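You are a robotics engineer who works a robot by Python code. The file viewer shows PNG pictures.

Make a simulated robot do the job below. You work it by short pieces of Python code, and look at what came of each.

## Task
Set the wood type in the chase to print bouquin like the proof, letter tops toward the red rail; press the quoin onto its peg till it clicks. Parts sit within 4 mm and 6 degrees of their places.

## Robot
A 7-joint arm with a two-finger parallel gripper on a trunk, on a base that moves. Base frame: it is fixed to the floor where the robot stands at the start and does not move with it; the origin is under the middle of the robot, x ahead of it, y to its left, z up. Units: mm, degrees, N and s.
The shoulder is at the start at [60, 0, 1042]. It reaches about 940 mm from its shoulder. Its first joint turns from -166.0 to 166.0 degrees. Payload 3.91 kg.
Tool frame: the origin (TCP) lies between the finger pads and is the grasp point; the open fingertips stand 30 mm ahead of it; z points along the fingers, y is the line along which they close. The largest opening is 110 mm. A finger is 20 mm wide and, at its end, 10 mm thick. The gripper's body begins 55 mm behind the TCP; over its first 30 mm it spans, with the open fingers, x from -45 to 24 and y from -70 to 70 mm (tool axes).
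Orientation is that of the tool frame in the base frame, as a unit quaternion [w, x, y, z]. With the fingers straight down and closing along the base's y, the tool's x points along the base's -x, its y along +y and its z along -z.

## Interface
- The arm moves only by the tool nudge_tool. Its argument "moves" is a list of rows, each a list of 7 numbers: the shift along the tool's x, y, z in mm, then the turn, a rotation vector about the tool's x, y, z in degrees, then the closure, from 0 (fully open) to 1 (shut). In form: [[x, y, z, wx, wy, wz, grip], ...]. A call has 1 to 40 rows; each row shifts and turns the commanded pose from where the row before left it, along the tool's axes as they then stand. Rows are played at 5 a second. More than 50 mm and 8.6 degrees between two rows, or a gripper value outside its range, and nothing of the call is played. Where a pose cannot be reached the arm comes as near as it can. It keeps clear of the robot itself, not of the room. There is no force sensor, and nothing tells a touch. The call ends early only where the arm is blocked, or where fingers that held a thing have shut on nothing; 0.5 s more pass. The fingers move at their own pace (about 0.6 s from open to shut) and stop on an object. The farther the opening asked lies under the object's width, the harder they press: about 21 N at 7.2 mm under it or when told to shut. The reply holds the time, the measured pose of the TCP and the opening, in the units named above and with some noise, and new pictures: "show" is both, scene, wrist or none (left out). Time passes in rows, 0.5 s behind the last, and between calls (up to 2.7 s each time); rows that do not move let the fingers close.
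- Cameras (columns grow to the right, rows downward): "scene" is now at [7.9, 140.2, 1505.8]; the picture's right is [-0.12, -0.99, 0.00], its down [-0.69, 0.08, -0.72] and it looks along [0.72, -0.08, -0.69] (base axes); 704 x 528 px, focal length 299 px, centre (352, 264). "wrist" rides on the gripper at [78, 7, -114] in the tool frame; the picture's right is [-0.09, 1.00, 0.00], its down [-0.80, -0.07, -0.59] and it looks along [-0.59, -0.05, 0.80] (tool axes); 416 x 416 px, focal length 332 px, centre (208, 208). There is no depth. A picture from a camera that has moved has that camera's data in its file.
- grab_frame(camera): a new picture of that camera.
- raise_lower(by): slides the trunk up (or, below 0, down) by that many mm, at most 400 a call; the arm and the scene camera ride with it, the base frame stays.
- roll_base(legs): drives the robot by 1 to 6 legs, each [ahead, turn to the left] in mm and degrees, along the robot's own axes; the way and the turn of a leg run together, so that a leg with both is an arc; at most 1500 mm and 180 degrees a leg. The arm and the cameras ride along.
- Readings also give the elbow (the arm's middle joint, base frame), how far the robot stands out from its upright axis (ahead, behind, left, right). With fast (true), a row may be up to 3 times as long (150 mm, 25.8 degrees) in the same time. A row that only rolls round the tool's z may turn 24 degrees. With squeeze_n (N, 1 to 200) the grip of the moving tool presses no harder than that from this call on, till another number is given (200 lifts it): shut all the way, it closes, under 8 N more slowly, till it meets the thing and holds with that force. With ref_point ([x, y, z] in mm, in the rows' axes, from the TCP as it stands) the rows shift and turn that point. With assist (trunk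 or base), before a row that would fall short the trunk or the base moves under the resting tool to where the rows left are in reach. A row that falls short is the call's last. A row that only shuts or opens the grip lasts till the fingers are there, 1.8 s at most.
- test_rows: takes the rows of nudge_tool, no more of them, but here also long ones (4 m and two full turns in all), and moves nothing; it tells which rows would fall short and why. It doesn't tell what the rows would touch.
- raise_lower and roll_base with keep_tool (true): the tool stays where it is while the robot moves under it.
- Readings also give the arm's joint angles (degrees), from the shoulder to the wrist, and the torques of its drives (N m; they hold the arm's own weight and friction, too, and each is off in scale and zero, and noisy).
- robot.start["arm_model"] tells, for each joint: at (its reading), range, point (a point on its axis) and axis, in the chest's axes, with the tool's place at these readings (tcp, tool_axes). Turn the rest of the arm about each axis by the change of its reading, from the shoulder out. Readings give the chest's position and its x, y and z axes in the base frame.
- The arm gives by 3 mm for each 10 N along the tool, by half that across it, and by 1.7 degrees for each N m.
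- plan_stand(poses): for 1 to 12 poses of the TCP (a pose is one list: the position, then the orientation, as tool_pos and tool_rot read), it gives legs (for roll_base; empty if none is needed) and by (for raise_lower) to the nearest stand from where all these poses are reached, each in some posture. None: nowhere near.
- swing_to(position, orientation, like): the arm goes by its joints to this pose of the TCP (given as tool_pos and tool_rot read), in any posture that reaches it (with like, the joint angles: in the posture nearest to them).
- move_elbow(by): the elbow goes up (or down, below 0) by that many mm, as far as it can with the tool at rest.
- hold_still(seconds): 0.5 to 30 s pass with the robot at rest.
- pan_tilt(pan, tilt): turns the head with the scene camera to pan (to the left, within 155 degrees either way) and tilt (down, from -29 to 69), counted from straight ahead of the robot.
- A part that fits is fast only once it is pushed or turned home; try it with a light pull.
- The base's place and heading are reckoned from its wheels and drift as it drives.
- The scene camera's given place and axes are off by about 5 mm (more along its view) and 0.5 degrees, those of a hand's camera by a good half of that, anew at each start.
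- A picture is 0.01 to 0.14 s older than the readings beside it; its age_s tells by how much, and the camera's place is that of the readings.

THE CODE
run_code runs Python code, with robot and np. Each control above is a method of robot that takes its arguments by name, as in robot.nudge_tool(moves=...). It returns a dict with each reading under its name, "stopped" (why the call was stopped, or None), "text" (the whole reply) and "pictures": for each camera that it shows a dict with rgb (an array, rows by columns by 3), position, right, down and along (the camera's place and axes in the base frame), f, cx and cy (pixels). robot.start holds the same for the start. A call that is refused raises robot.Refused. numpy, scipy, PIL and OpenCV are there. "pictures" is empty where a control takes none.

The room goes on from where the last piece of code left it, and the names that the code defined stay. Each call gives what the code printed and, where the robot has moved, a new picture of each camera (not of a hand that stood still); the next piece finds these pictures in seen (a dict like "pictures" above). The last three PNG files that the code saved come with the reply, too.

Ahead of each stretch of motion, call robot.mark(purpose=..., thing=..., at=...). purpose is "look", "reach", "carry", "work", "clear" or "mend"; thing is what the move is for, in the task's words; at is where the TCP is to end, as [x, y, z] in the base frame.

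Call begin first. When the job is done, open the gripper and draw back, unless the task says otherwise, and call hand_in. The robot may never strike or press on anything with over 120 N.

Request:
begin()

```text
The code runs in /workdir/runs/start0.
time: 0.0
tool_pos: [406.7, -237.2, 1187.1]
tool_rot: [0.0, 0.0, 1.0, 0.0]
width: 109.9
joint angles: [32.1, 4.9, -2.3, 95.6, 0.2, 79.5, -34.5]
joint torques: [-0.72, -15.33, 0.97, -8.89, 0.0, 0.04, -0.05]
elbow: [120.3, -38.7, 1417.2]
trunk travel left (down, up): [-487.0, 123.0]
robot x, y, heading: [1.5, 0.9, -0.0]
stands out: [462.0, 250.0, 258.0, 307.0]
chest position: [0.1, -0.5, 1043.1]
chest axes: [[1.0, 0.0, 0.0], [0.0, 1.0, 0.0], [0.0, 0.0, 1.0]]
head pan, tilt: [-6.7, 43.7]
at 0 s; pictures: scene, wrist
```

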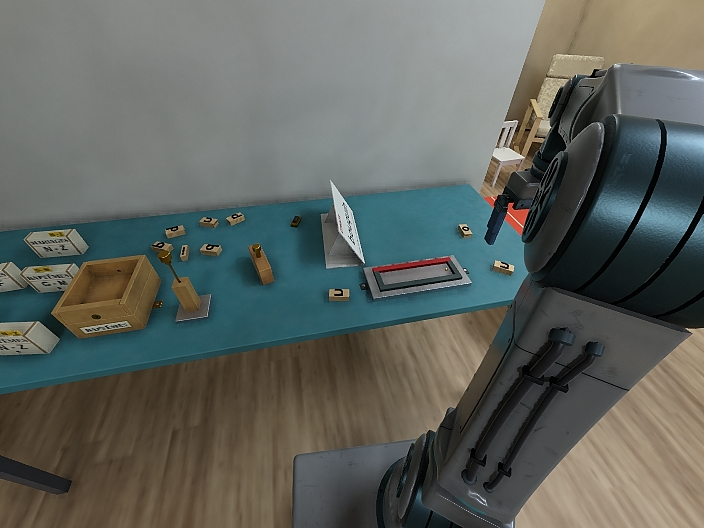

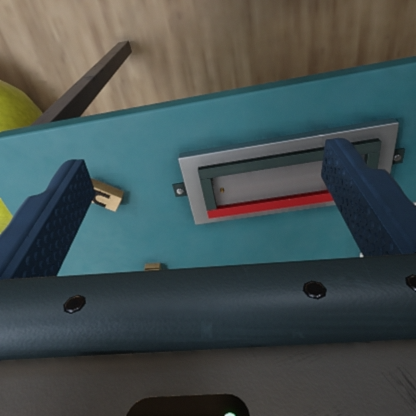

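```python
from PIL import Image
import cv2, json
print(robot.start.keys())
print(robot.start['text'])
print(robot.start['arm_model'])
for k,v in robot.start['pictures'].items():
    print(k,{a:b for a,b in v.items() if a!='rgb'})
S0=robot.start['pictures']['scene']; W0=robot.start['pictures']['wrist']
def crop(p,box,s,name):
    im=Image.fromarray(p['rgb'] if isinstance(p,dict) else p).crop(box); im=im.resize((int(im.width*s),int(im.height*s)),Image.BICUBIC); im.save(name)
crop(S0,(130,190,330,330),6,'a.png')
crop(S0,(300,170,540,320),5,'b.png')
crop(W0,(60,100,416,290),3.5,'c.png')
```

```text
dict_keys(['stopped', 'text', 'time', 'tool_pos', 'tool_rot', 'width', 'joint angles', 'joint torques', 'elbow', 'trunk travel left (down, up)', 'robot x, y, heading', 'stands out', 'chest position', 'chest axes', 'head pan, tilt', 'pictures', 'arm_model'])
time: 0.0
tool_pos: [406.7, -237.2, 1187.1]
tool_rot: [0.0, 0.0, 1.0, 0.0]
width: 109.9
joint angles: [32.1, 4.9, -2.3, 95.6, 0.2, 79.5, -34.5]
joint torques: [-0.72, -15.33, 0.97, -8.89, 0.0, 0.04, -0.05]
elbow: [120.3, -38.7, 1417.2]
trunk travel left (down, up): [-487.0, 123.0]
robot x, y, heading: [1.5, 0.9, -0.0]
stands out: [462.0, 250.0, 258.0, 307.0]
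chest position: [0.1, -0.5, 1043.1]
chest axes: [[1.0, 0.0, 0.0], [0.0, 1.0, 0.0], [0.0, 0.0, 1.0]]
head pan, tilt: [-6.7, 43.7]
{'at': [32.13, 4.88, -2.31, 95.64, 0.19, 79.48, -34.47], 'range': [[-164.0, 164.0], [-84.0, 118.0], [-147.0, 147.0], [2.0, 147.0], [-164.0, 164.0], [-115.0, 115.0], [-172.0, 172.0]], 'point': [[60.0, 0.0, -159.9], [60.0, 0.0, 0.1], [68.2, -5.2, 113.7], [118.4, -38.5, 375.5], [215.0, -104.6, 392.2], [407.9, -237.1, 348.7], [407.9, -237.1, 278.7]], 'axis': [[0.0, 0.0, -1.0], [0.5319, 0.8468, 0.0], [0.072, -0.0453, 0.9964], [0.5654, 0.8248, -0.0034], [0.8106, -0.5564, -0.1826], [0.5659, 0.8244, -0.0001], [0.0, -0.0001, -1.0]], 'slides': [False, False, False, False, False, False, False], 'tcp': [407.9, -237.1, 143.7], 'tool_axes': [[-1.0, -0.0001, 0.0], [-0.0001, 1.0, -0.0001], [0.0, -0.0001, -1.0]]}
scene {'position': array([   7.9,  140.2, 1505.8]), 'right': array([-0.1167, -0.9932,  0.    ]), 'down': array([-0.6862,  0.0806, -0.723 ]), 'along': array([ 0.718 , -0.0844, -0.6909]), 'f': 298.7, 'cx': 352.0, 'cy': 264.0, 'age_s': 0.046}
wrist {'position': array([ 330. , -228.9, 1300.4]), 'right': array([ 8.92e-02,  9.96e-01, -2.00e-04]), 'down': array([ 0.8009, -0.0716,  0.5946]), 'along': array([ 0.5922, -0.0532, -0.8041]), 'f': 332.4, 'cx': 208.0, 'cy': 208.0, 'age_s': 0.026}
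at 0 s; pictures: a.png, b.png, c.png
```

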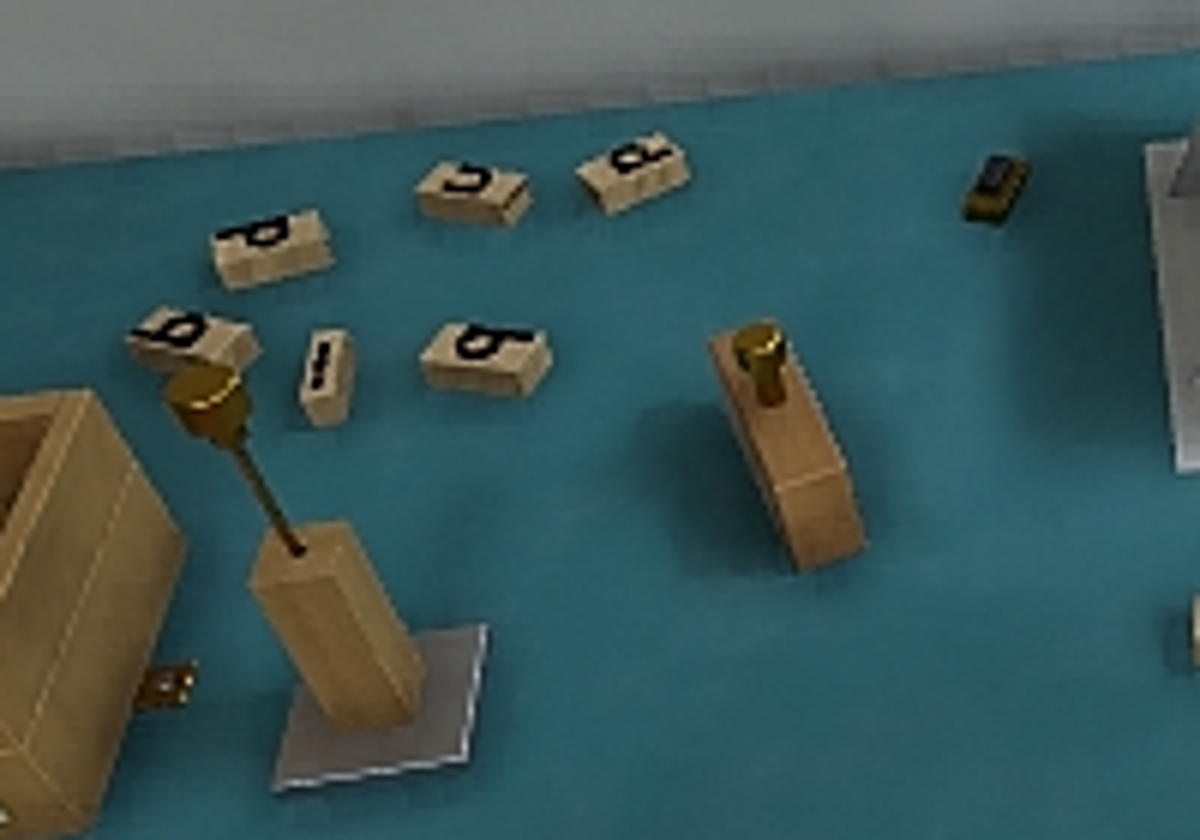

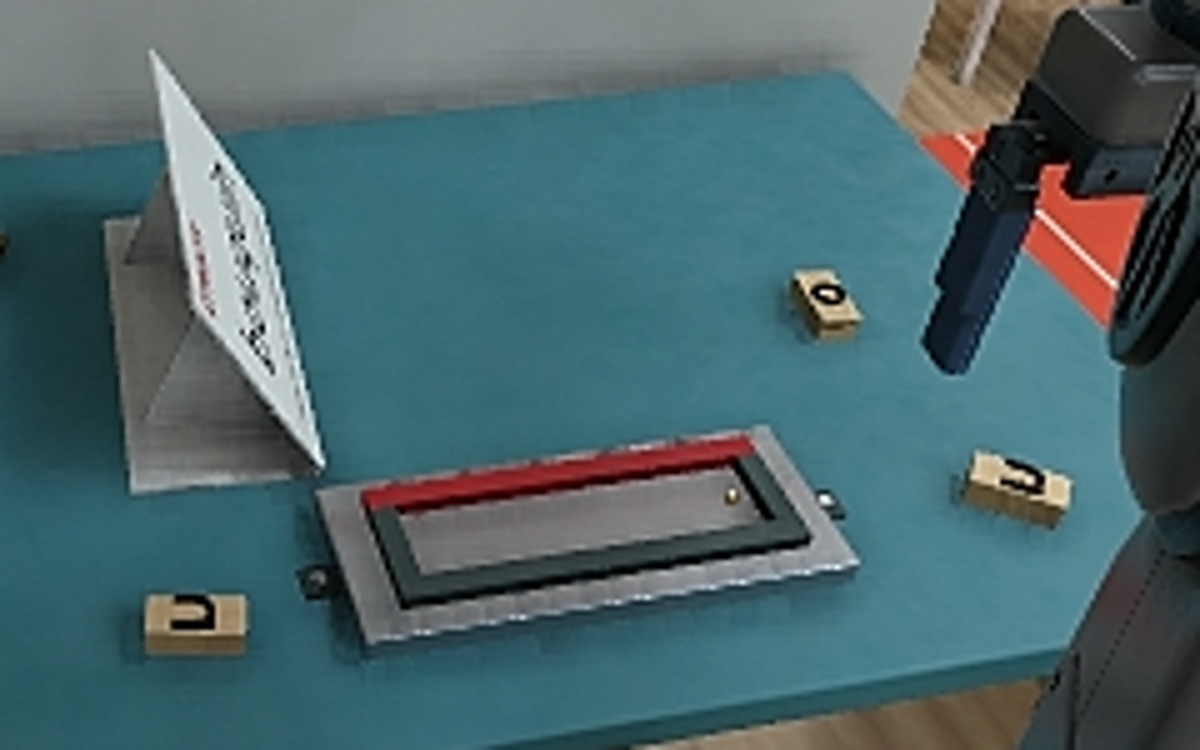

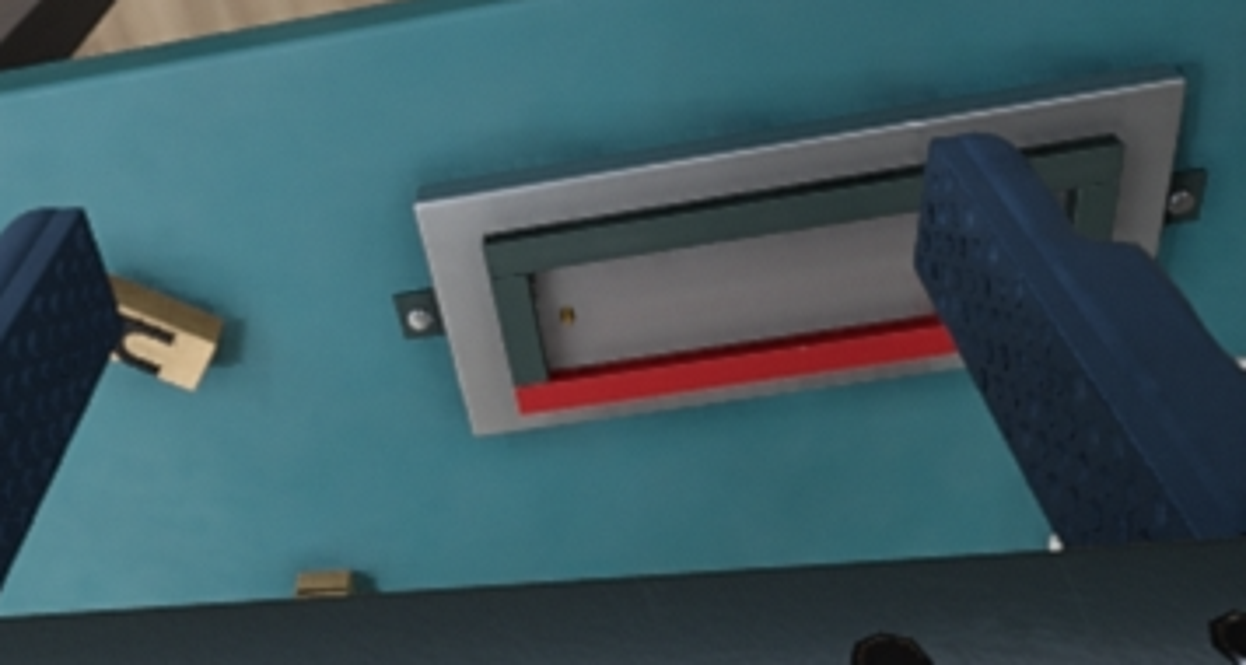

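```python
def ray(p,u,v):
    d=p['along']+p['right']*(u-p['cx'])/p['f']+p['down']*(v-p['cy'])/p['f']; return np.array(p['position'],float),d/np.linalg.norm(d)
def onz(p,u,v,z):
    o,d=ray(p,u,v); return o+d*(z-o[2])/d[2]
def proj(p,X):
    X=np.array(X,float)-p['position']; z=X@p['along']; return np.stack([p['cx']+p['f']*(X@p['right'])/z,p['cy']+p['f']*(X@p['down'])/z],-1)
def tri(obs):
    A=np.zeros((3,3));b=np.zeros(3)
    for p,u,v in obs:
        o,d=ray(p,u,v);M=np.eye(3)-np.outer(d,d);A+=M;b+=M@o
    X=np.linalg.solve(A,b); return X,[np.round(proj(p,X)-[u,v],1) for p,u,v in obs]
np.set_printoptions(precision=2,suppress=True)
def sb(x,y): return (S0,300+x/5,170+y/5)
def wc(x,y): return (W0,60+x/3.5,100+y/3.5)
for n,a,b in [('peg',(733,494),(568,316)),('screwR',(827,500),(420,319)),('screwL',(316,578),(1181,202)),('plateNR',(860,562),(416,205)),('plateFR',(766,426),(474,435)),('plateNL',(366,644),(1184,78)),('redFR',(748,435),(521,414))]:
    print(n,tri([sb(*a),wc(*b)]))
def avg(cam,n=8):
    ps=[robot.grab_frame(camera=cam)['pictures'][cam] for i in range(n)]
    p=dict(ps[0]); p['rgb']=np.clip(np.mean([q['rgb'].astype(float) for q in ps],0)+.5,0,255).astype(np.uint8)
    for k in ['position','right','down','along']: p[k]=np.mean([q[k] for q in ps],0)
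    return p
r=robot.grab_frame(camera='scene'); print(r['text'])
S1=avg('scene')
crop(S1,(140,200,260,280),10,'a.png')
```

```text
peg (array([ 631.01, -231.55,  849.5 ]), [array([0.4, 0.6]), array([0.6, 1.2])])
screwR (array([ 642.59, -304.21,  824.6 ]), [array([0.4, 0.6]), array([0.7, 1.1])])
screwL (array([594.99,  37.49, 847.69]), [array([0.1, 0.2]), array([0.2, 0.4])])
plateNR (array([ 573.65, -294.26,  839.65]), [array([0.9, 0.9]), array([1.4, 1.9])])
plateFR (array([ 710.39, -285.81,  831.85]), [array([0.1, 0.2]), array([0.1, 0.3])])
plateNL (array([532.27,  18.55, 859.  ]), [array([0.2, 0.3]), array([0.3, 0.6])])
redFR (array([ 683.62, -259.01,  850.89]), [array([0.1, 0.1]), array([0.1, 0.2])])
taken
at 0 s; pictures: a.png
```

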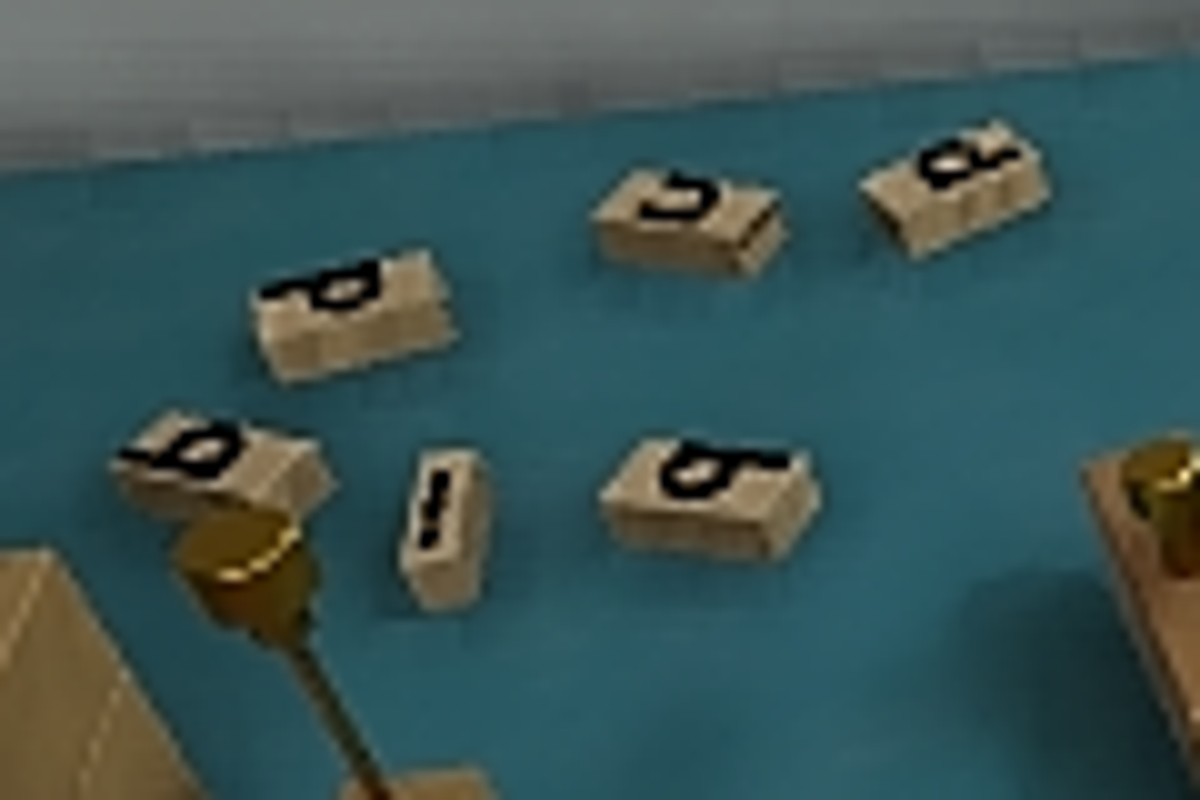

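```python
def top(p,x0,x1,y0,y1,z,s=1.0,name=None,grid=50):
    # up = +x, left = +y
    xs=x1-(np.arange(int((x1-x0)*s))+.5)/s; ys=y1-(np.arange(int((y1-y0)*s))+.5)/s
    X,Y=np.meshgrid(xs,ys,indexing='ij'); P=np.stack([X,Y,np.full_like(X,z)],-1)
    uv=(proj(p,P)-0.5).astype(np.float32)
    im=cv2.remap(p['rgb'],uv[...,0],uv[...,1],cv2.INTER_CUBIC)
    if grid:
        ov=im.copy()
        for x in range(int(np.ceil(x0/grid)*grid),int(x1),grid):
            r=int((x1-x)*s); cv2.line(ov,(0,r),(im.shape[1],r),(255,255,0),1); cv2.putText(im,str(x),(2,r-2),0,0.4,(255,255,255),1);cv2.putText(ov,str(x),(2,r-2),0,0.4,(255,255,255),1)
        for y in range(int(np.ceil(y0/grid)*grid),int(y1),grid):
            c=int((y1-y)*s); cv2.line(ov,(c,0),(c,im.shape[0]),(255,255,0),1); cv2.putText(im,str(y),(c+2,12),0,0.4,(255,255,255),1);cv2.putText(ov,str(y),(c+2,12),0,0.4,(255,255,255),1)
        im=cv2.addWeighted(im,.75,ov,.25,0)
    if name: Image.fromarray(im).save(name)
    return im
top(S1,450,1100,-520,750,840,1.1,'a.png',100)
for n,(u,v) in dict(A=(174,228),B=(208,219.5),C=(235,216.5),D=(161,245),I=(184,250),E=(210,247),Q=(296,219),F=(339,291),O=(465,228),G=(504,265)).items(): print(n,onz(S1,u,v,863))
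print(onz(S1,331,180,960),onz(S1,365,263,840),onz(S1,321,214,840),onz(S1,326,268,840))
```

```text
A [934.41 670.13 863.  ]
B [973.98 561.69 863.  ]
C [982.08 465.9  863.  ]
D [841.43 683.98 863.  ]
I [806.05 600.46 863.  ]
E [811.74 519.27 863.  ]
Q [939.28 239.23 863.  ]
F [569.78 111.4  863.  ]
O [ 813.37 -360.03  863.  ]
G [ 616.39 -406.38  863.  ]
[1036.83   98.51  960.  ] [699.56  16.52 840.  ] [995.11 146.26 840.  ] [691.17 143.18 840.  ]
at 0 s; pictures: a.png
```

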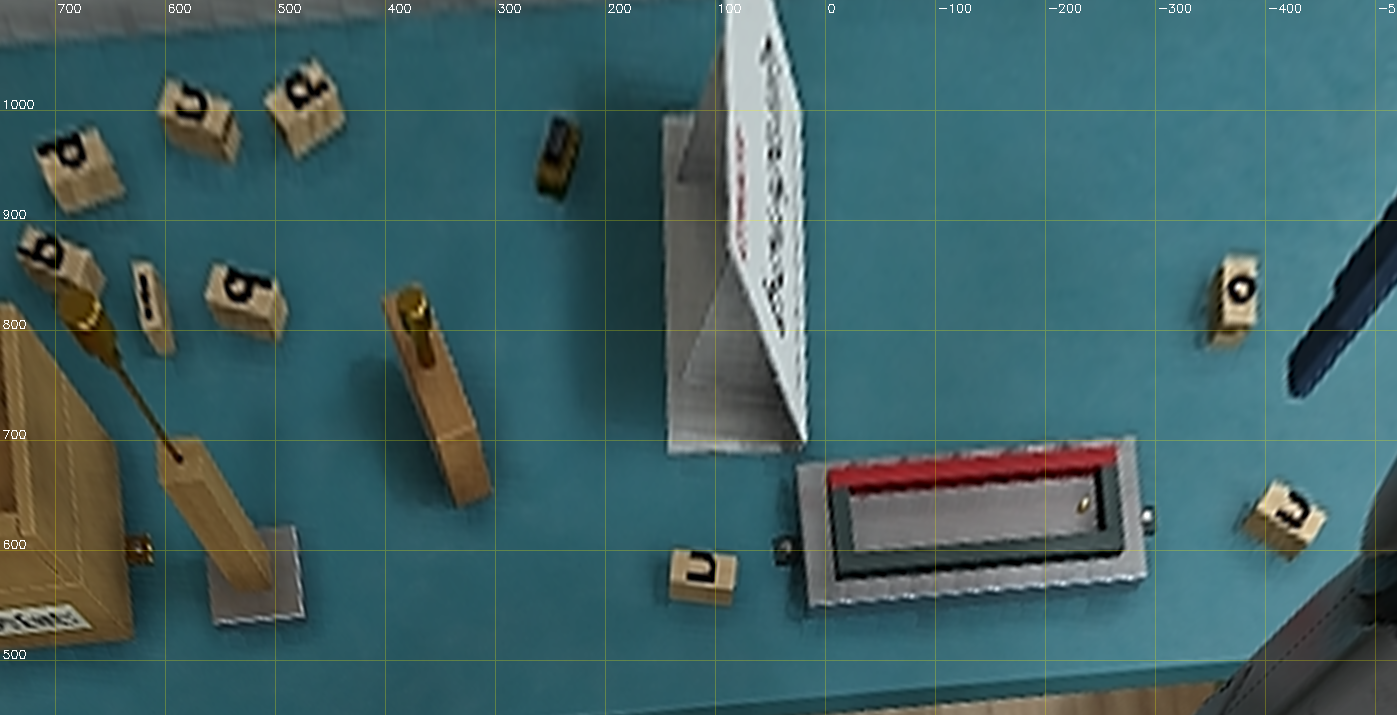

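```python
from scipy.spatial.transform import Rotation as Rot
from scipy.optimize import least_squares
AM=robot.start['arm_model']
def q2R(q): return Rot.from_quat([q[1],q[2],q[3],q[0]]).as_matrix()
def R2q(R): x,y,z,w=Rot.from_matrix(R).as_quat(); return [float(w),float(x),float(y),float(z)]
def Rz(a): return Rot.from_euler('z',a,degrees=True).as_matrix()
RD=np.diag([-1.,1,-1])
def down(yaw): return Rz(yaw)@RD
def pose(p,R): return [float(a) for a in p]+R2q(R)
L=dict(A=(934,670),B=(974,562),C=(982,466),I=(806,600),Q=(939,239),F=(570,111),O=(813,-360),G=(616,-406),c0=(620,-30),c1=(635,-235))
for keys in [list(L),['A','B','C','I','Q','F','c0','c1'],['A','B','C','I','Q','F','G','c0','c1'],['O','G','F','c0','c1'],['O','C','Q','c1'],['O','C','Q','c1','B','I','G','F']]:
    r=robot.plan_stand(poses=[pose([*L[k],880],down(0)) for k in keys]); print(keys,r['text'])
# base outline, table edge, legs
for z in (200,300,400): print(z,onz(S1,294,456,z),onz(S1,414,440,z))
print('edge',onz(S1,0,388,840),onz(S1,250,345,840),onz(S1,510,300,840))
print('leg',onz(S1,68,488,0),onz(W0,128,48,0))
crop(S1,(280,380,560,528),4,'a.png')
crop(S1,(0,200,230,370),5,'b.png')
```

```text
['A', 'B', 'C', 'I', 'Q', 'F', 'O', 'G', 'c0', 'c1'] legs: None
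by: None
['A', 'B', 'C', 'I', 'Q', 'F', 'c0', 'c1'] legs: [[0.0, 45.0], [530.3, 0.0], [0.0, -45.0]]
by: -100.0
['A', 'B', 'C', 'I', 'Q', 'F', 'G', 'c0', 'c1'] legs: None
by: None
['O', 'G', 'F', 'c0', 'c1'] legs: [[0.0, -33.7], [270.4, 0.0], [0.0, 33.7]]
by: 0.0
['O', 'C', 'Q', 'c1'] legs: [[0.0, 18.4], [474.3, 0.0], [0.0, -18.4]]
by: -100.0
['O', 'C', 'Q', 'c1', 'B', 'I', 'G', 'F'] legs: None
by: None
200 [346.41 321.29 200.  ] [ 346.31 -143.97  200.  ]
300 [320.49 307.42 300.  ] [ 320.39 -122.21  300.  ]
400 [294.56 293.55 400.  ] [ 294.48 -100.45  400.  ]
edge [391.28 892.29 840.  ] [437.1  347.84 840.  ] [ 498.73 -373.29  840.  ]
leg [ 391.79 1264.11    0.  ] [ 550.92 -537.16    0.  ]
at 0 s; pictures: scene, wrist, a.png, b.png
```

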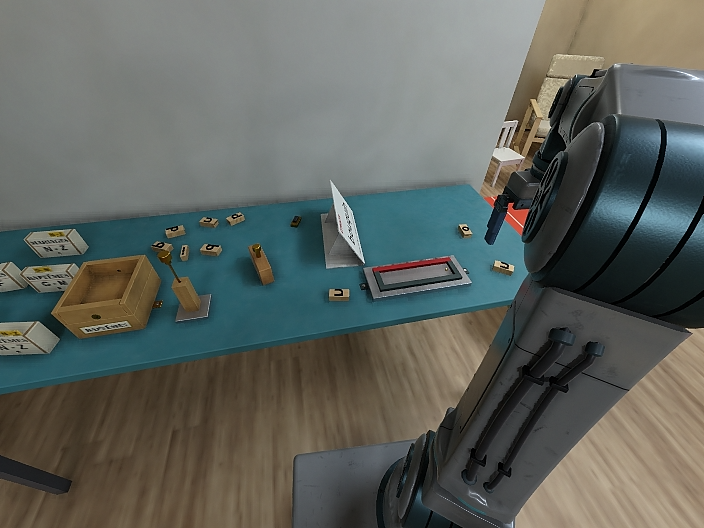

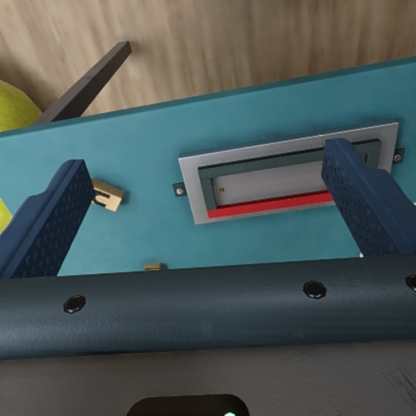

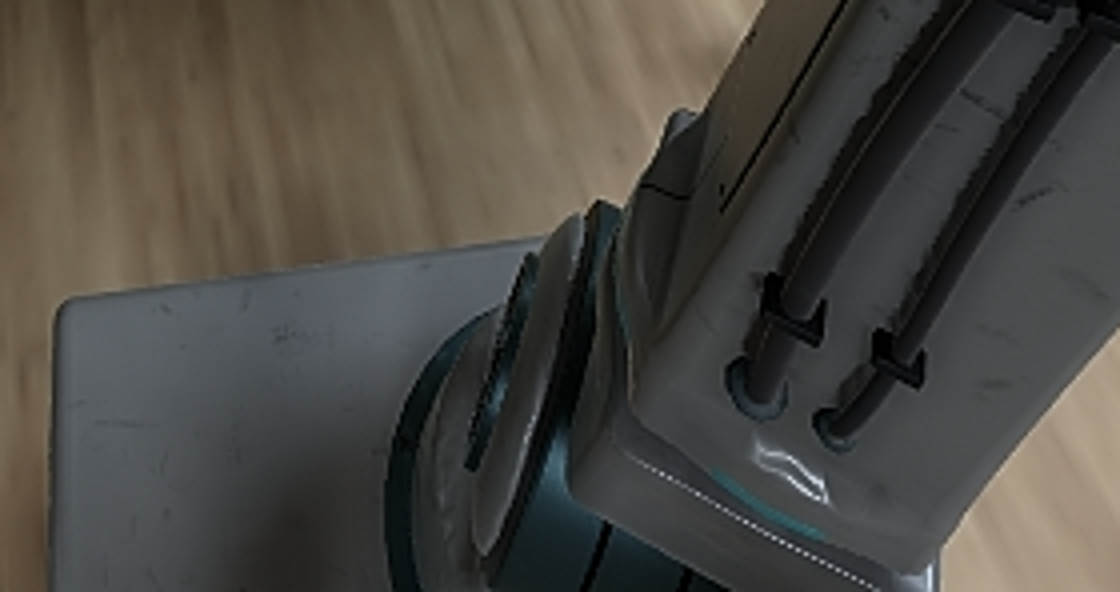

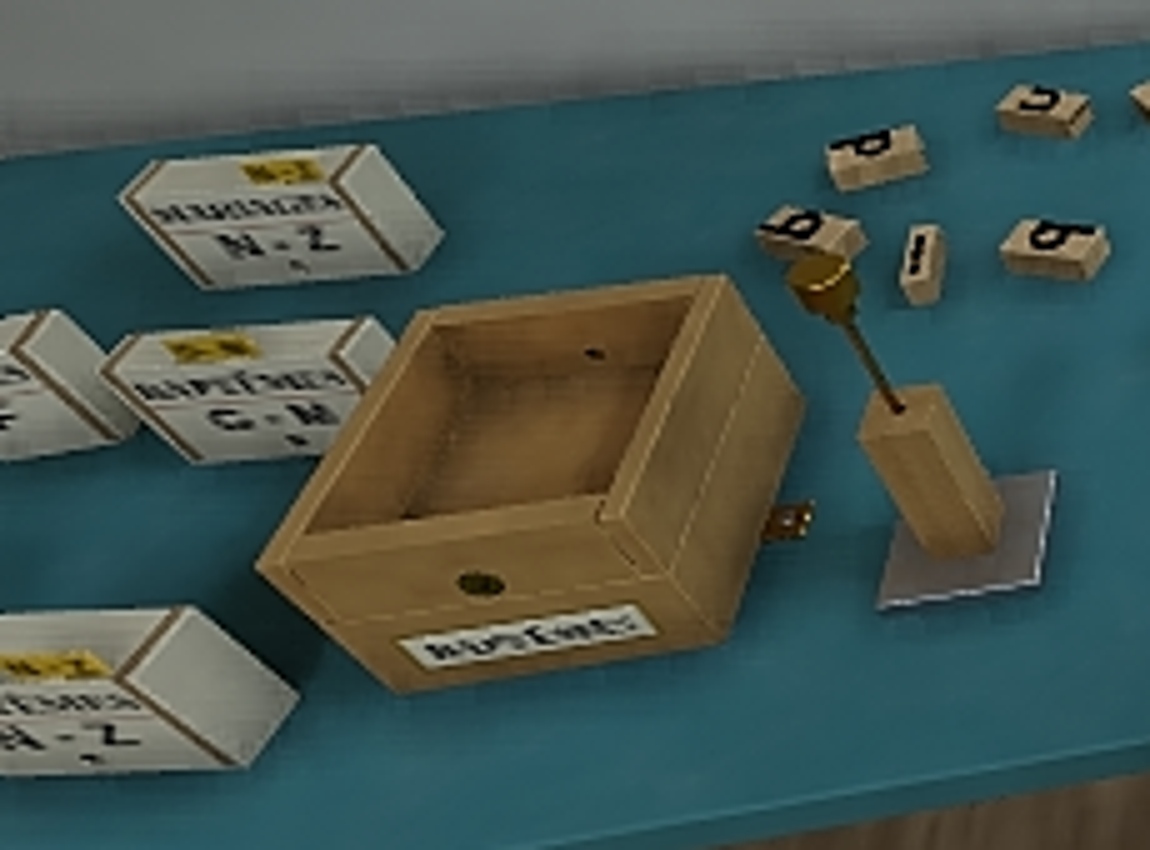

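```python
robot.mark(purpose='look',thing='table edge and the room for the base',at=robot.start['tool_pos'])
r=robot.pan_tilt(pan=5,tilt=66); print(r['text'])
S2=avg('scene',4); print({a:b for a,b in S2.items() if a!='rgb'})
crop(S2,(200,200,704,528),2.5,'a.png')
```

```text
time: 1.3
tool_pos: [406.7, -237.1, 1187.1]
tool_rot: [0.0, 0.0, 1.0, 0.0]
width: 109.9
joint angles: [32.1, 4.9, -2.3, 95.6, 0.2, 79.5, -34.5]
joint torques: [-0.69, -15.35, 0.89, -9.05, 0.03, 0.05, -0.03]
elbow: [120.3, -38.7, 1417.2]
trunk travel left (down, up): [-487.0, 123.0]
robot x, y, heading: [1.5, 0.9, -0.0]
stands out: [462.0, 250.0, 258.0, 307.0]
chest position: [0.1, -0.5, 1043.1]
chest axes: [[1.0, 0.0, 0.0], [0.0, 1.0, 0.0], [0.0, 0.0, 1.0]]
head pan, tilt: [4.9, 66.0]
{'position': array([ -15.8,  155.3, 1477. ]), 'right': array([ 0.09, -1.  ,  0.  ]), 'down': array([-0.91, -0.08, -0.41]), 'along': array([ 0.41,  0.03, -0.91]), 'f': 298.7, 'cx': 352.0, 'cy': 264.0, 'age_s': 0.039}
at 1 s; pictures: scene, wrist, a.png
```

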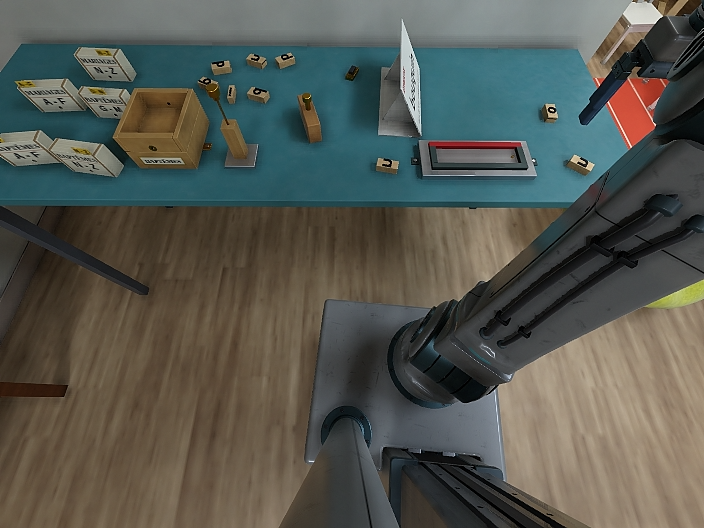

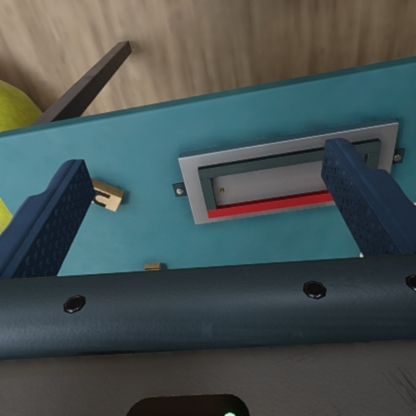

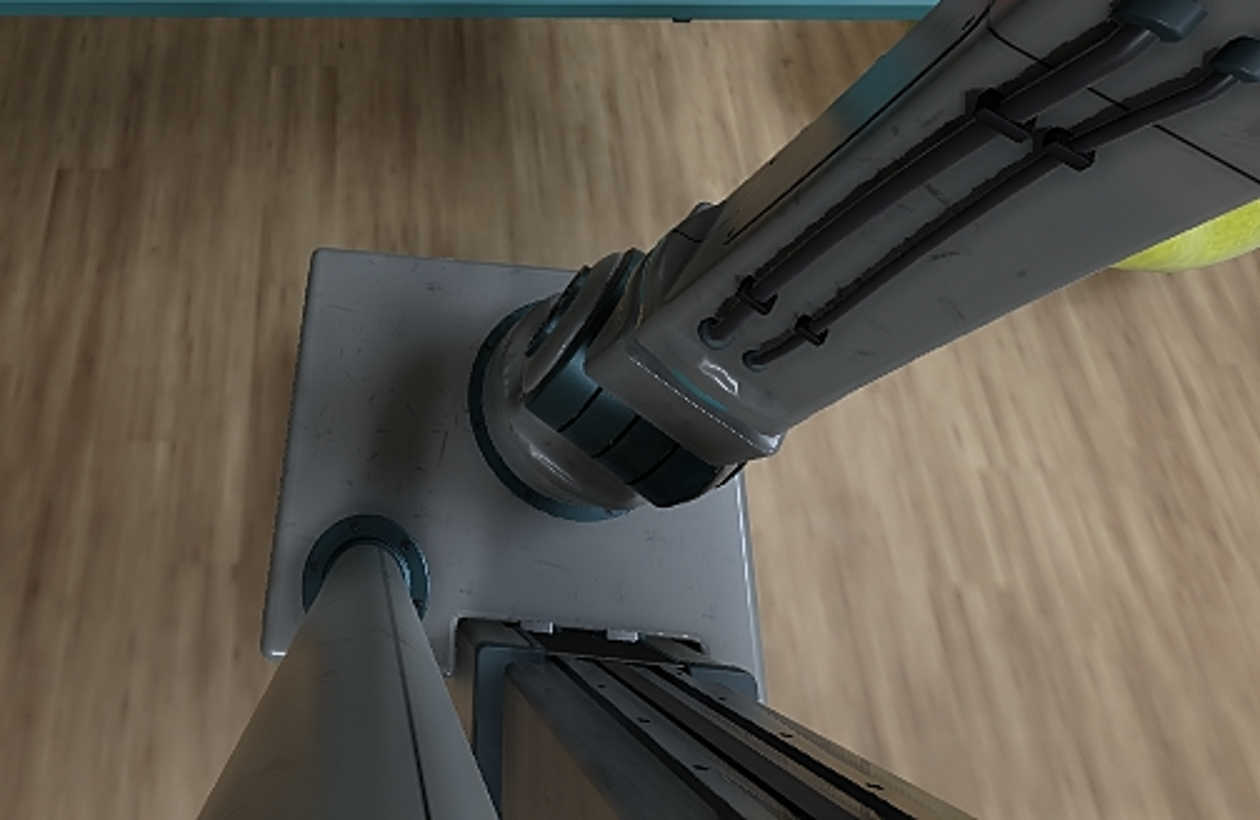

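```python
np.set_printoptions(precision=1,suppress=True)
def c2(x,y): return (200+x/2.5,200+y/2.5)
ring=[c2(*a) for a in [(530,305),(490,335),(469,400),(480,450),(520,498),(580,520),(620,514)]]
for z in (650,700,750,800,850):
    P=np.array([onz(S2,*a,z)[:2] for a in ring])
    s=least_squares(lambda c:np.linalg.norm(P-c[:2],axis=1)-c[2],[60,0,90]).x
    print(z,'ring',s,'FL',onz(S2,*c2(314,249),z),'R',onz(S2,*c2(750,520),z),'BL',onz(S2,*c2(262,655),z))
crop(S2,(180,40,380,180),6,'a.png')
crop(S2,(360,10,620,190),5,'b.png')
def height(p,base,topuv,z0=840):
    B=onz(p,*base,z0); o,d=ray(p,*topuv); t=((B-o)[:2]@d[:2])/(d[:2]@d[:2]); return B,o+t*d
print('pin',height(S1,(193,308),(164,255)))
print('blk',height(S1,(268,283),(265.5,269.5)))
print('box',height(S1,(145,328),(124,303)))
for z in (960,980,1000,1020): print(z,onz(S1,330.5,180,z),onz(S1,338.5,232,z))
print(onz(S1,365,263,845),onz(S1,353,212,845))
```

```text
650 ring [ 87.4 -42.  111.4] FL [232.7 252.9 650. ] R [  -9.3 -214.8  650. ] BL [-163.8  253.4  650. ]
700 ring [ 81.2 -30.  104.7] FL [217.7 247.  700. ] R [  -9.7 -192.4  700. ] BL [-154.9  247.5  700. ]
750 ring [ 74.9 -18.1  97.9] FL [202.6 241.1 750. ] R [ -10.1 -170.   750. ] BL [-145.9  241.6  750. ]
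800 ring [68.7 -6.2 91.2] FL [187.6 235.2 800. ] R [ -10.5 -147.7  800. ] BL [-137.   235.6  800. ]
850 ring [62.4  5.7 84.5] FL [172.6 229.3 850. ] R [ -10.9 -125.3  850. ] BL [-128.   229.7  850. ]
pin (array([574.9, 521.1, 840. ]), array([ 577.2,  517.5, 1036.7]))
blk (array([646.8, 320.9, 840. ]), array([647.8, 317.4, 896.1]))
box (array([521. , 629.2, 840. ]), array([520.8, 629.4, 944.4]))
960 [1037.1  100.4  960. ] [716.8  97.4 960. ]
980 [999.3 101.8 980. ] [690.8  98.9 980. ]
1000 [ 961.6  103.3 1000. ] [ 664.9  100.5 1000. ]
1020 [ 923.9  104.8 1020. ] [ 638.9  102.1 1020. ]
[694.4  17.4 845. ] [986.8  21.2 845. ]
at 1 s; pictures: a.png, b.png
```

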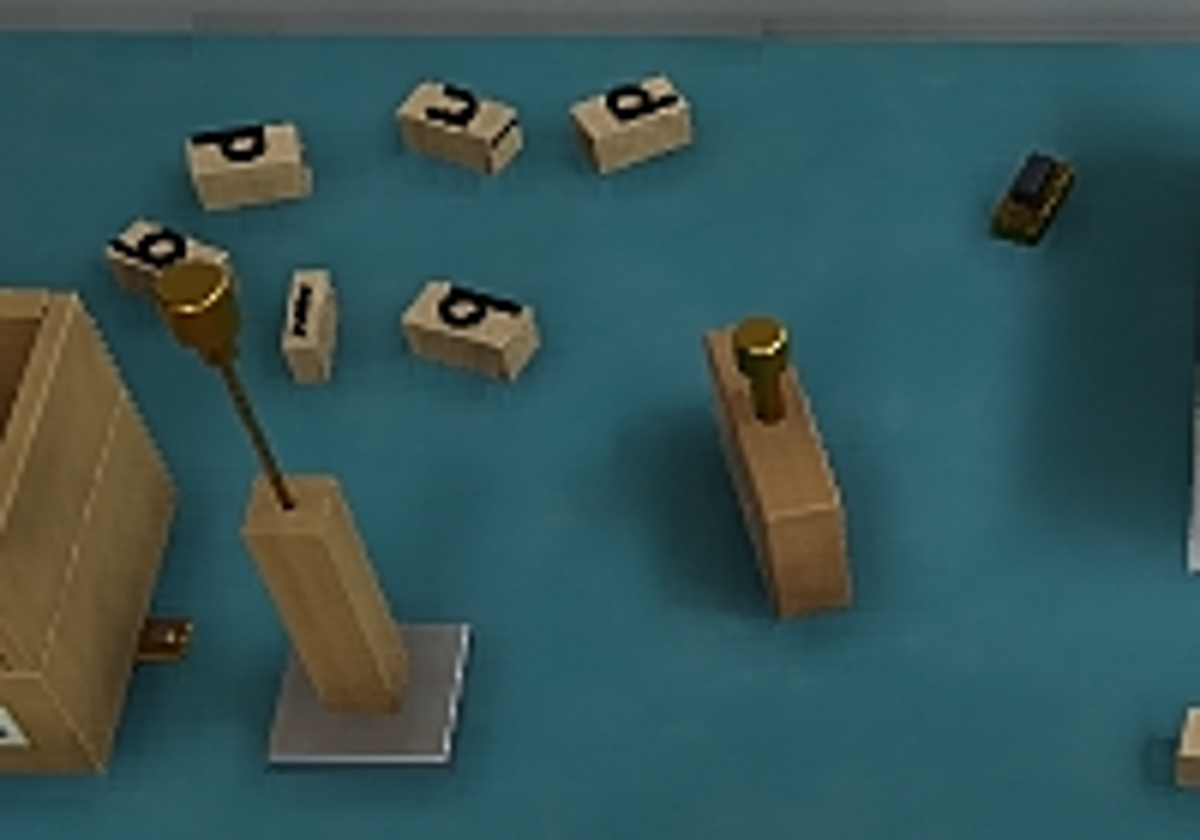

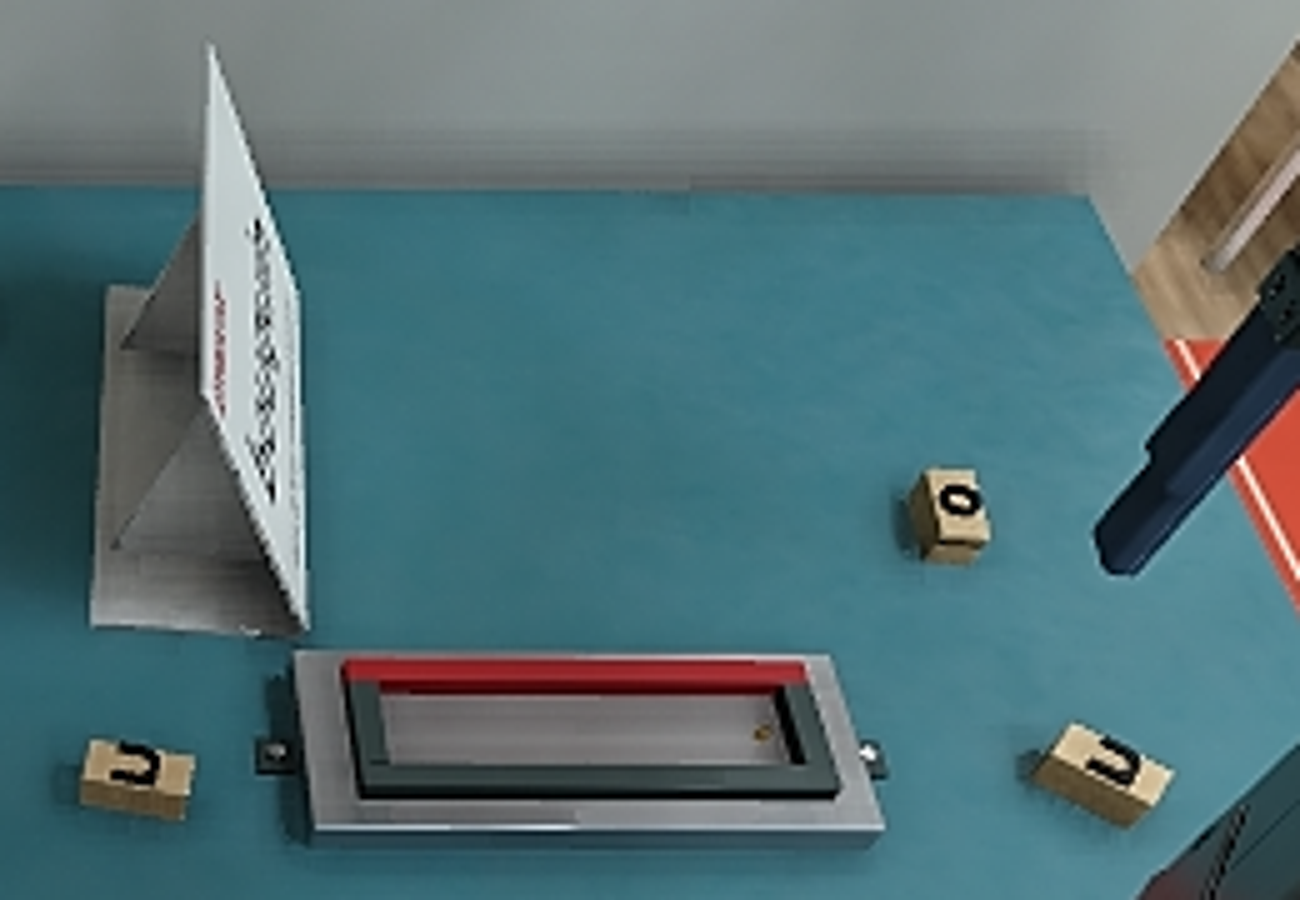

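```python
def arc(st,l,a):
    x,y,h=st; a=np.radians(a); 
    return np.array([x+l/a*(np.sin(h+a)-np.sin(h)),y-l/a*(np.cos(h+a)-np.cos(h)),h+a])
s=least_squares(lambda v:arc(arc([1.5,.9,0],v[0],v[1]),v[0],4.9-v[1])[:2]-[214.6,189],[150,70]).x; print(s)
robot.mark(purpose='reach',thing='wood type',at=[640,-12,1187])
r=robot.raise_lower(by=115,keep_tool=True); print(r['text'])
S3=avg('scene',4); W3=avg('wrist',4)
r=robot.roll_base(legs=[[float(s[0]),float(s[1])],[float(s[0]),float(4.9-s[1])]]); print(r['text'])
ST=r
```

```text
[153.8  80.4]
time: 3.5
tool_pos: [407.7, -236.9, 1185.2]
tool_rot: [0.0, 0.0, 1.0, 0.0]
width: 109.9
joint angles: [32.3, 8.8, -2.1, 109.7, 0.4, 61.4, -34.6]
joint torques: [-0.86, -17.15, 0.72, -8.71, 0.02, 0.12, -0.03]
elbow: [141.8, -53.6, 1523.6]
trunk travel left (down, up): [-602.0, 8.0]
robot x, y, heading: [1.5, 0.9, -0.0]
stands out: [465.0, 250.0, 258.0, 307.0]
chest position: [-1.2, 0.4, 1153.9]
chest axes: [[1.0, 0.0, -0.0001], [0.0, 1.0, 0.0], [0.0001, 0.0, 1.0]]
head pan, tilt: [4.9, 66.0]
time: 10.5
tool_pos: [639.1, -29.6, 1187.0]
tool_rot: [-0.001, -0.029, 1.0, 0.0]
width: 109.9
joint angles: [32.3, 8.7, -2.2, 109.7, 0.4, 61.6, -34.6]
joint torques: [-0.76, -16.56, 0.85, -8.39, 0.0, -0.01, -0.02]
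elbow: [359.8, 137.8, 1524.0]
trunk travel left (down, up): [-600.0, 10.0]
robot x, y, heading: [219.2, 181.8, 3.4]
stands out: [464.0, 250.0, 258.0, 307.0]
chest position: [218.3, 182.5, 1155.5]
chest axes: [[0.9984, 0.0573, 0.0003], [-0.0573, 0.9984, -0.0001], [-0.0003, 0.0001, 1.0]]
head pan, tilt: [4.9, 66.0]
at 10 s; pictures: scene, wrist
```

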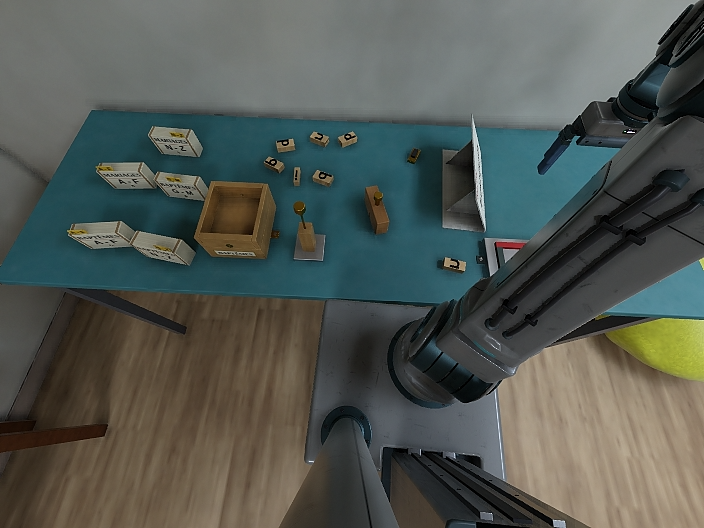

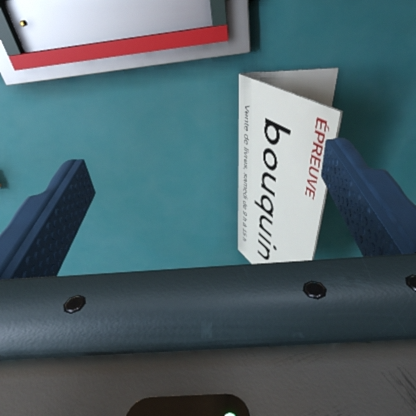

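```python
S4=avg('scene',8); W4=avg('wrist',6)
print(S4['position'],W4['position'])
crop(S4,(255,120,375,200),10,'a.png')
crop(S4,(395,135,535,285),7,'b.png')
Image.fromarray(np.rot90(W4['rgb'][50:270,220:350],1).copy()).resize((1100,650),Image.BICUBIC).save('c.png')
```

```text
[ 192.6  336.2 1589.2] [ 559.5  -28.1 1300.5]
at 10 s; pictures: a.png, b.png, c.png
```

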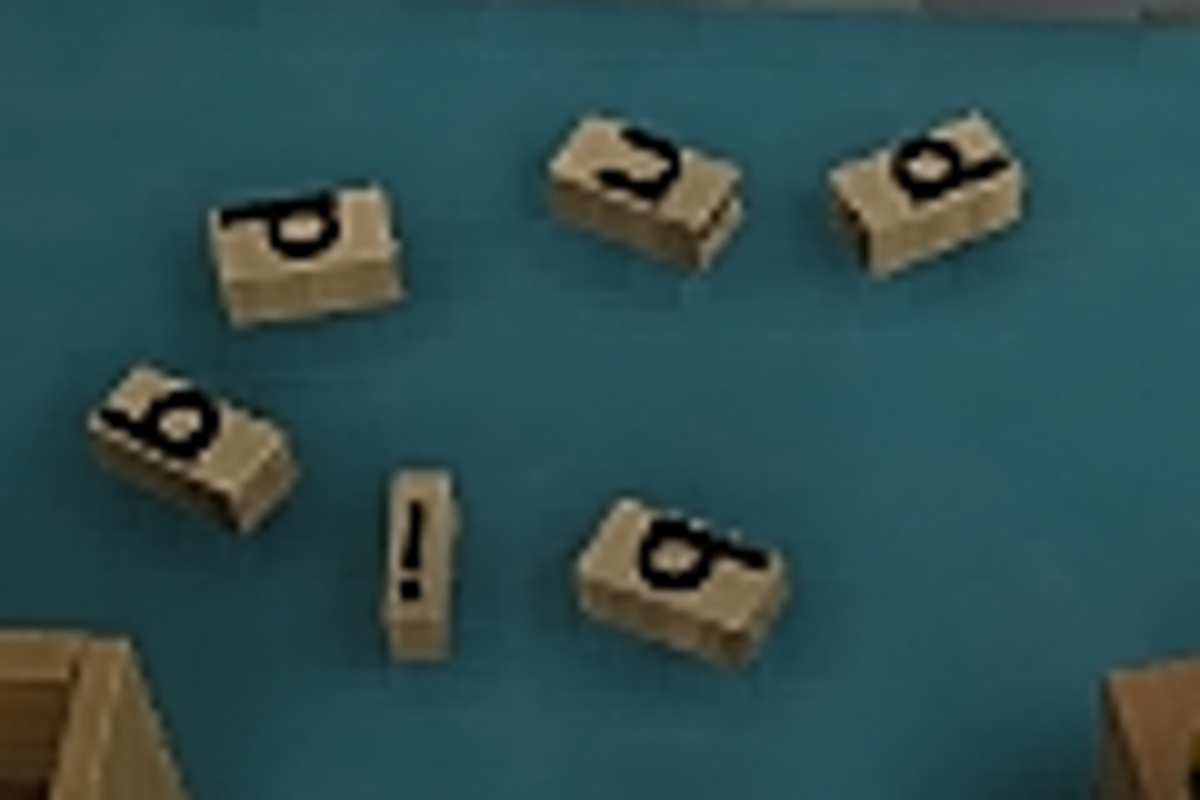

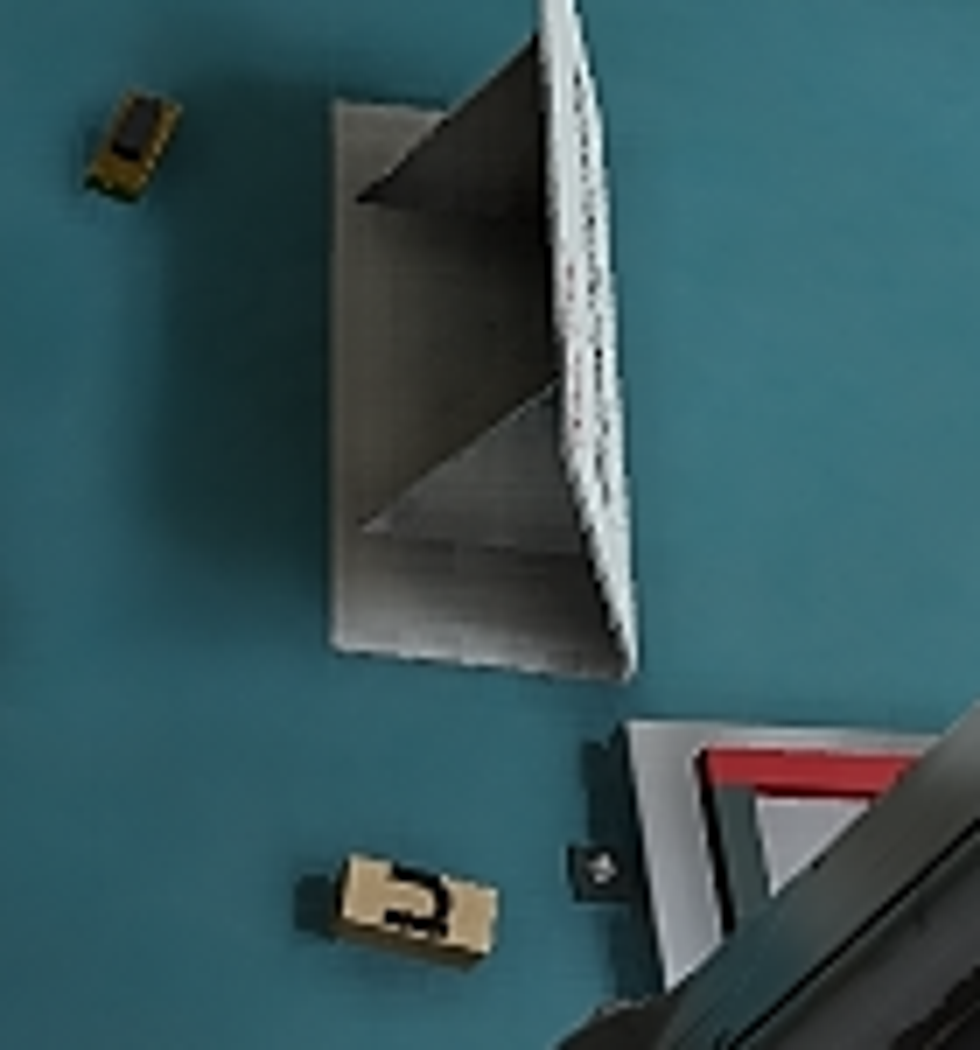

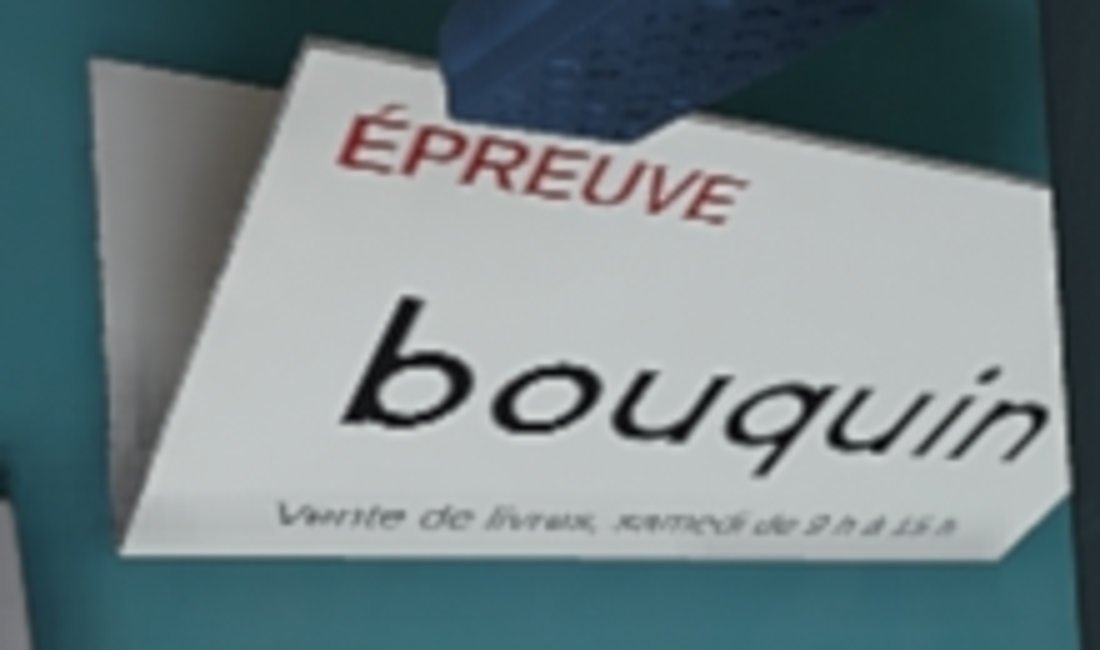

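```python
def enh(p,box,s,g=0.5,m=Image.BICUBIC):
    a=(255*(p['rgb']/255.)**g).astype(np.uint8); im=Image.fromarray(a).crop(box); return np.array(im.resize((int(im.width*s),int(im.height*s)),m))
Image.fromarray(np.hstack([enh(S4,(435,250,475,280),16,.5,Image.NEAREST),enh(S4,(328,125,368,155),16,.5,Image.NEAREST)])).save('a.png')
u=proj(S3,[616,-406,863]).astype(int); w=proj(W3,[616,-406,863]).astype(int)
Image.fromarray(np.vstack([np.hstack([enh(S1,(484,252,524,282),15),enh(S2,(560,150,600,180),15)]),np.hstack([enh(S3,(u[0]-20,u[1]-15,u[0]+20,u[1]+15),15),enh(W3,(85,175,135,212.5),12)[:450]])[:450]]) if 0 else np.hstack([enh(S1,(484,252,524,282),11),enh(S2,(560,150,600,180),11),enh(S3,(u[0]-20,u[1]-15,u[0]+20,u[1]+15),11)])).save('b.png')
print(S4['rgb'][256:270,439:449].mean(2).astype(int))
```

```text
[[ 73  73  74  73  69  71  68  66  67  71]
 [ 67  67  70  67  68  61 133 110  85  51]
 [ 62  61  59  59  73  21 163 150 153 154]
 [ 66  66  61  64  44  36 166 139 140 136]
 [ 34  31  31  69  23  55 158 137 137 133]
 [ 29  29  31  34   6  82 157 136 131 134]
 [ 30  29  31  29  14 113 145 135 134 133]
 [ 30  28  28  29   3 137 144 133 131 134]
 [ 33  32  29  32   5 152 140 136 135 135]
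 [ 29  28  26  34  18 174 150 141 134 139]
 [ 30  29  28  28  36  56  87 144 160 165]
 [ 30  31  27  40  42  46  40  33  25  36]
 [ 55  39  28  29  42  49  51  48  50  45]
 [ 59  61  58  44  70  56  50  50  51  48]]
at 10 s; pictures: a.png, b.png
```

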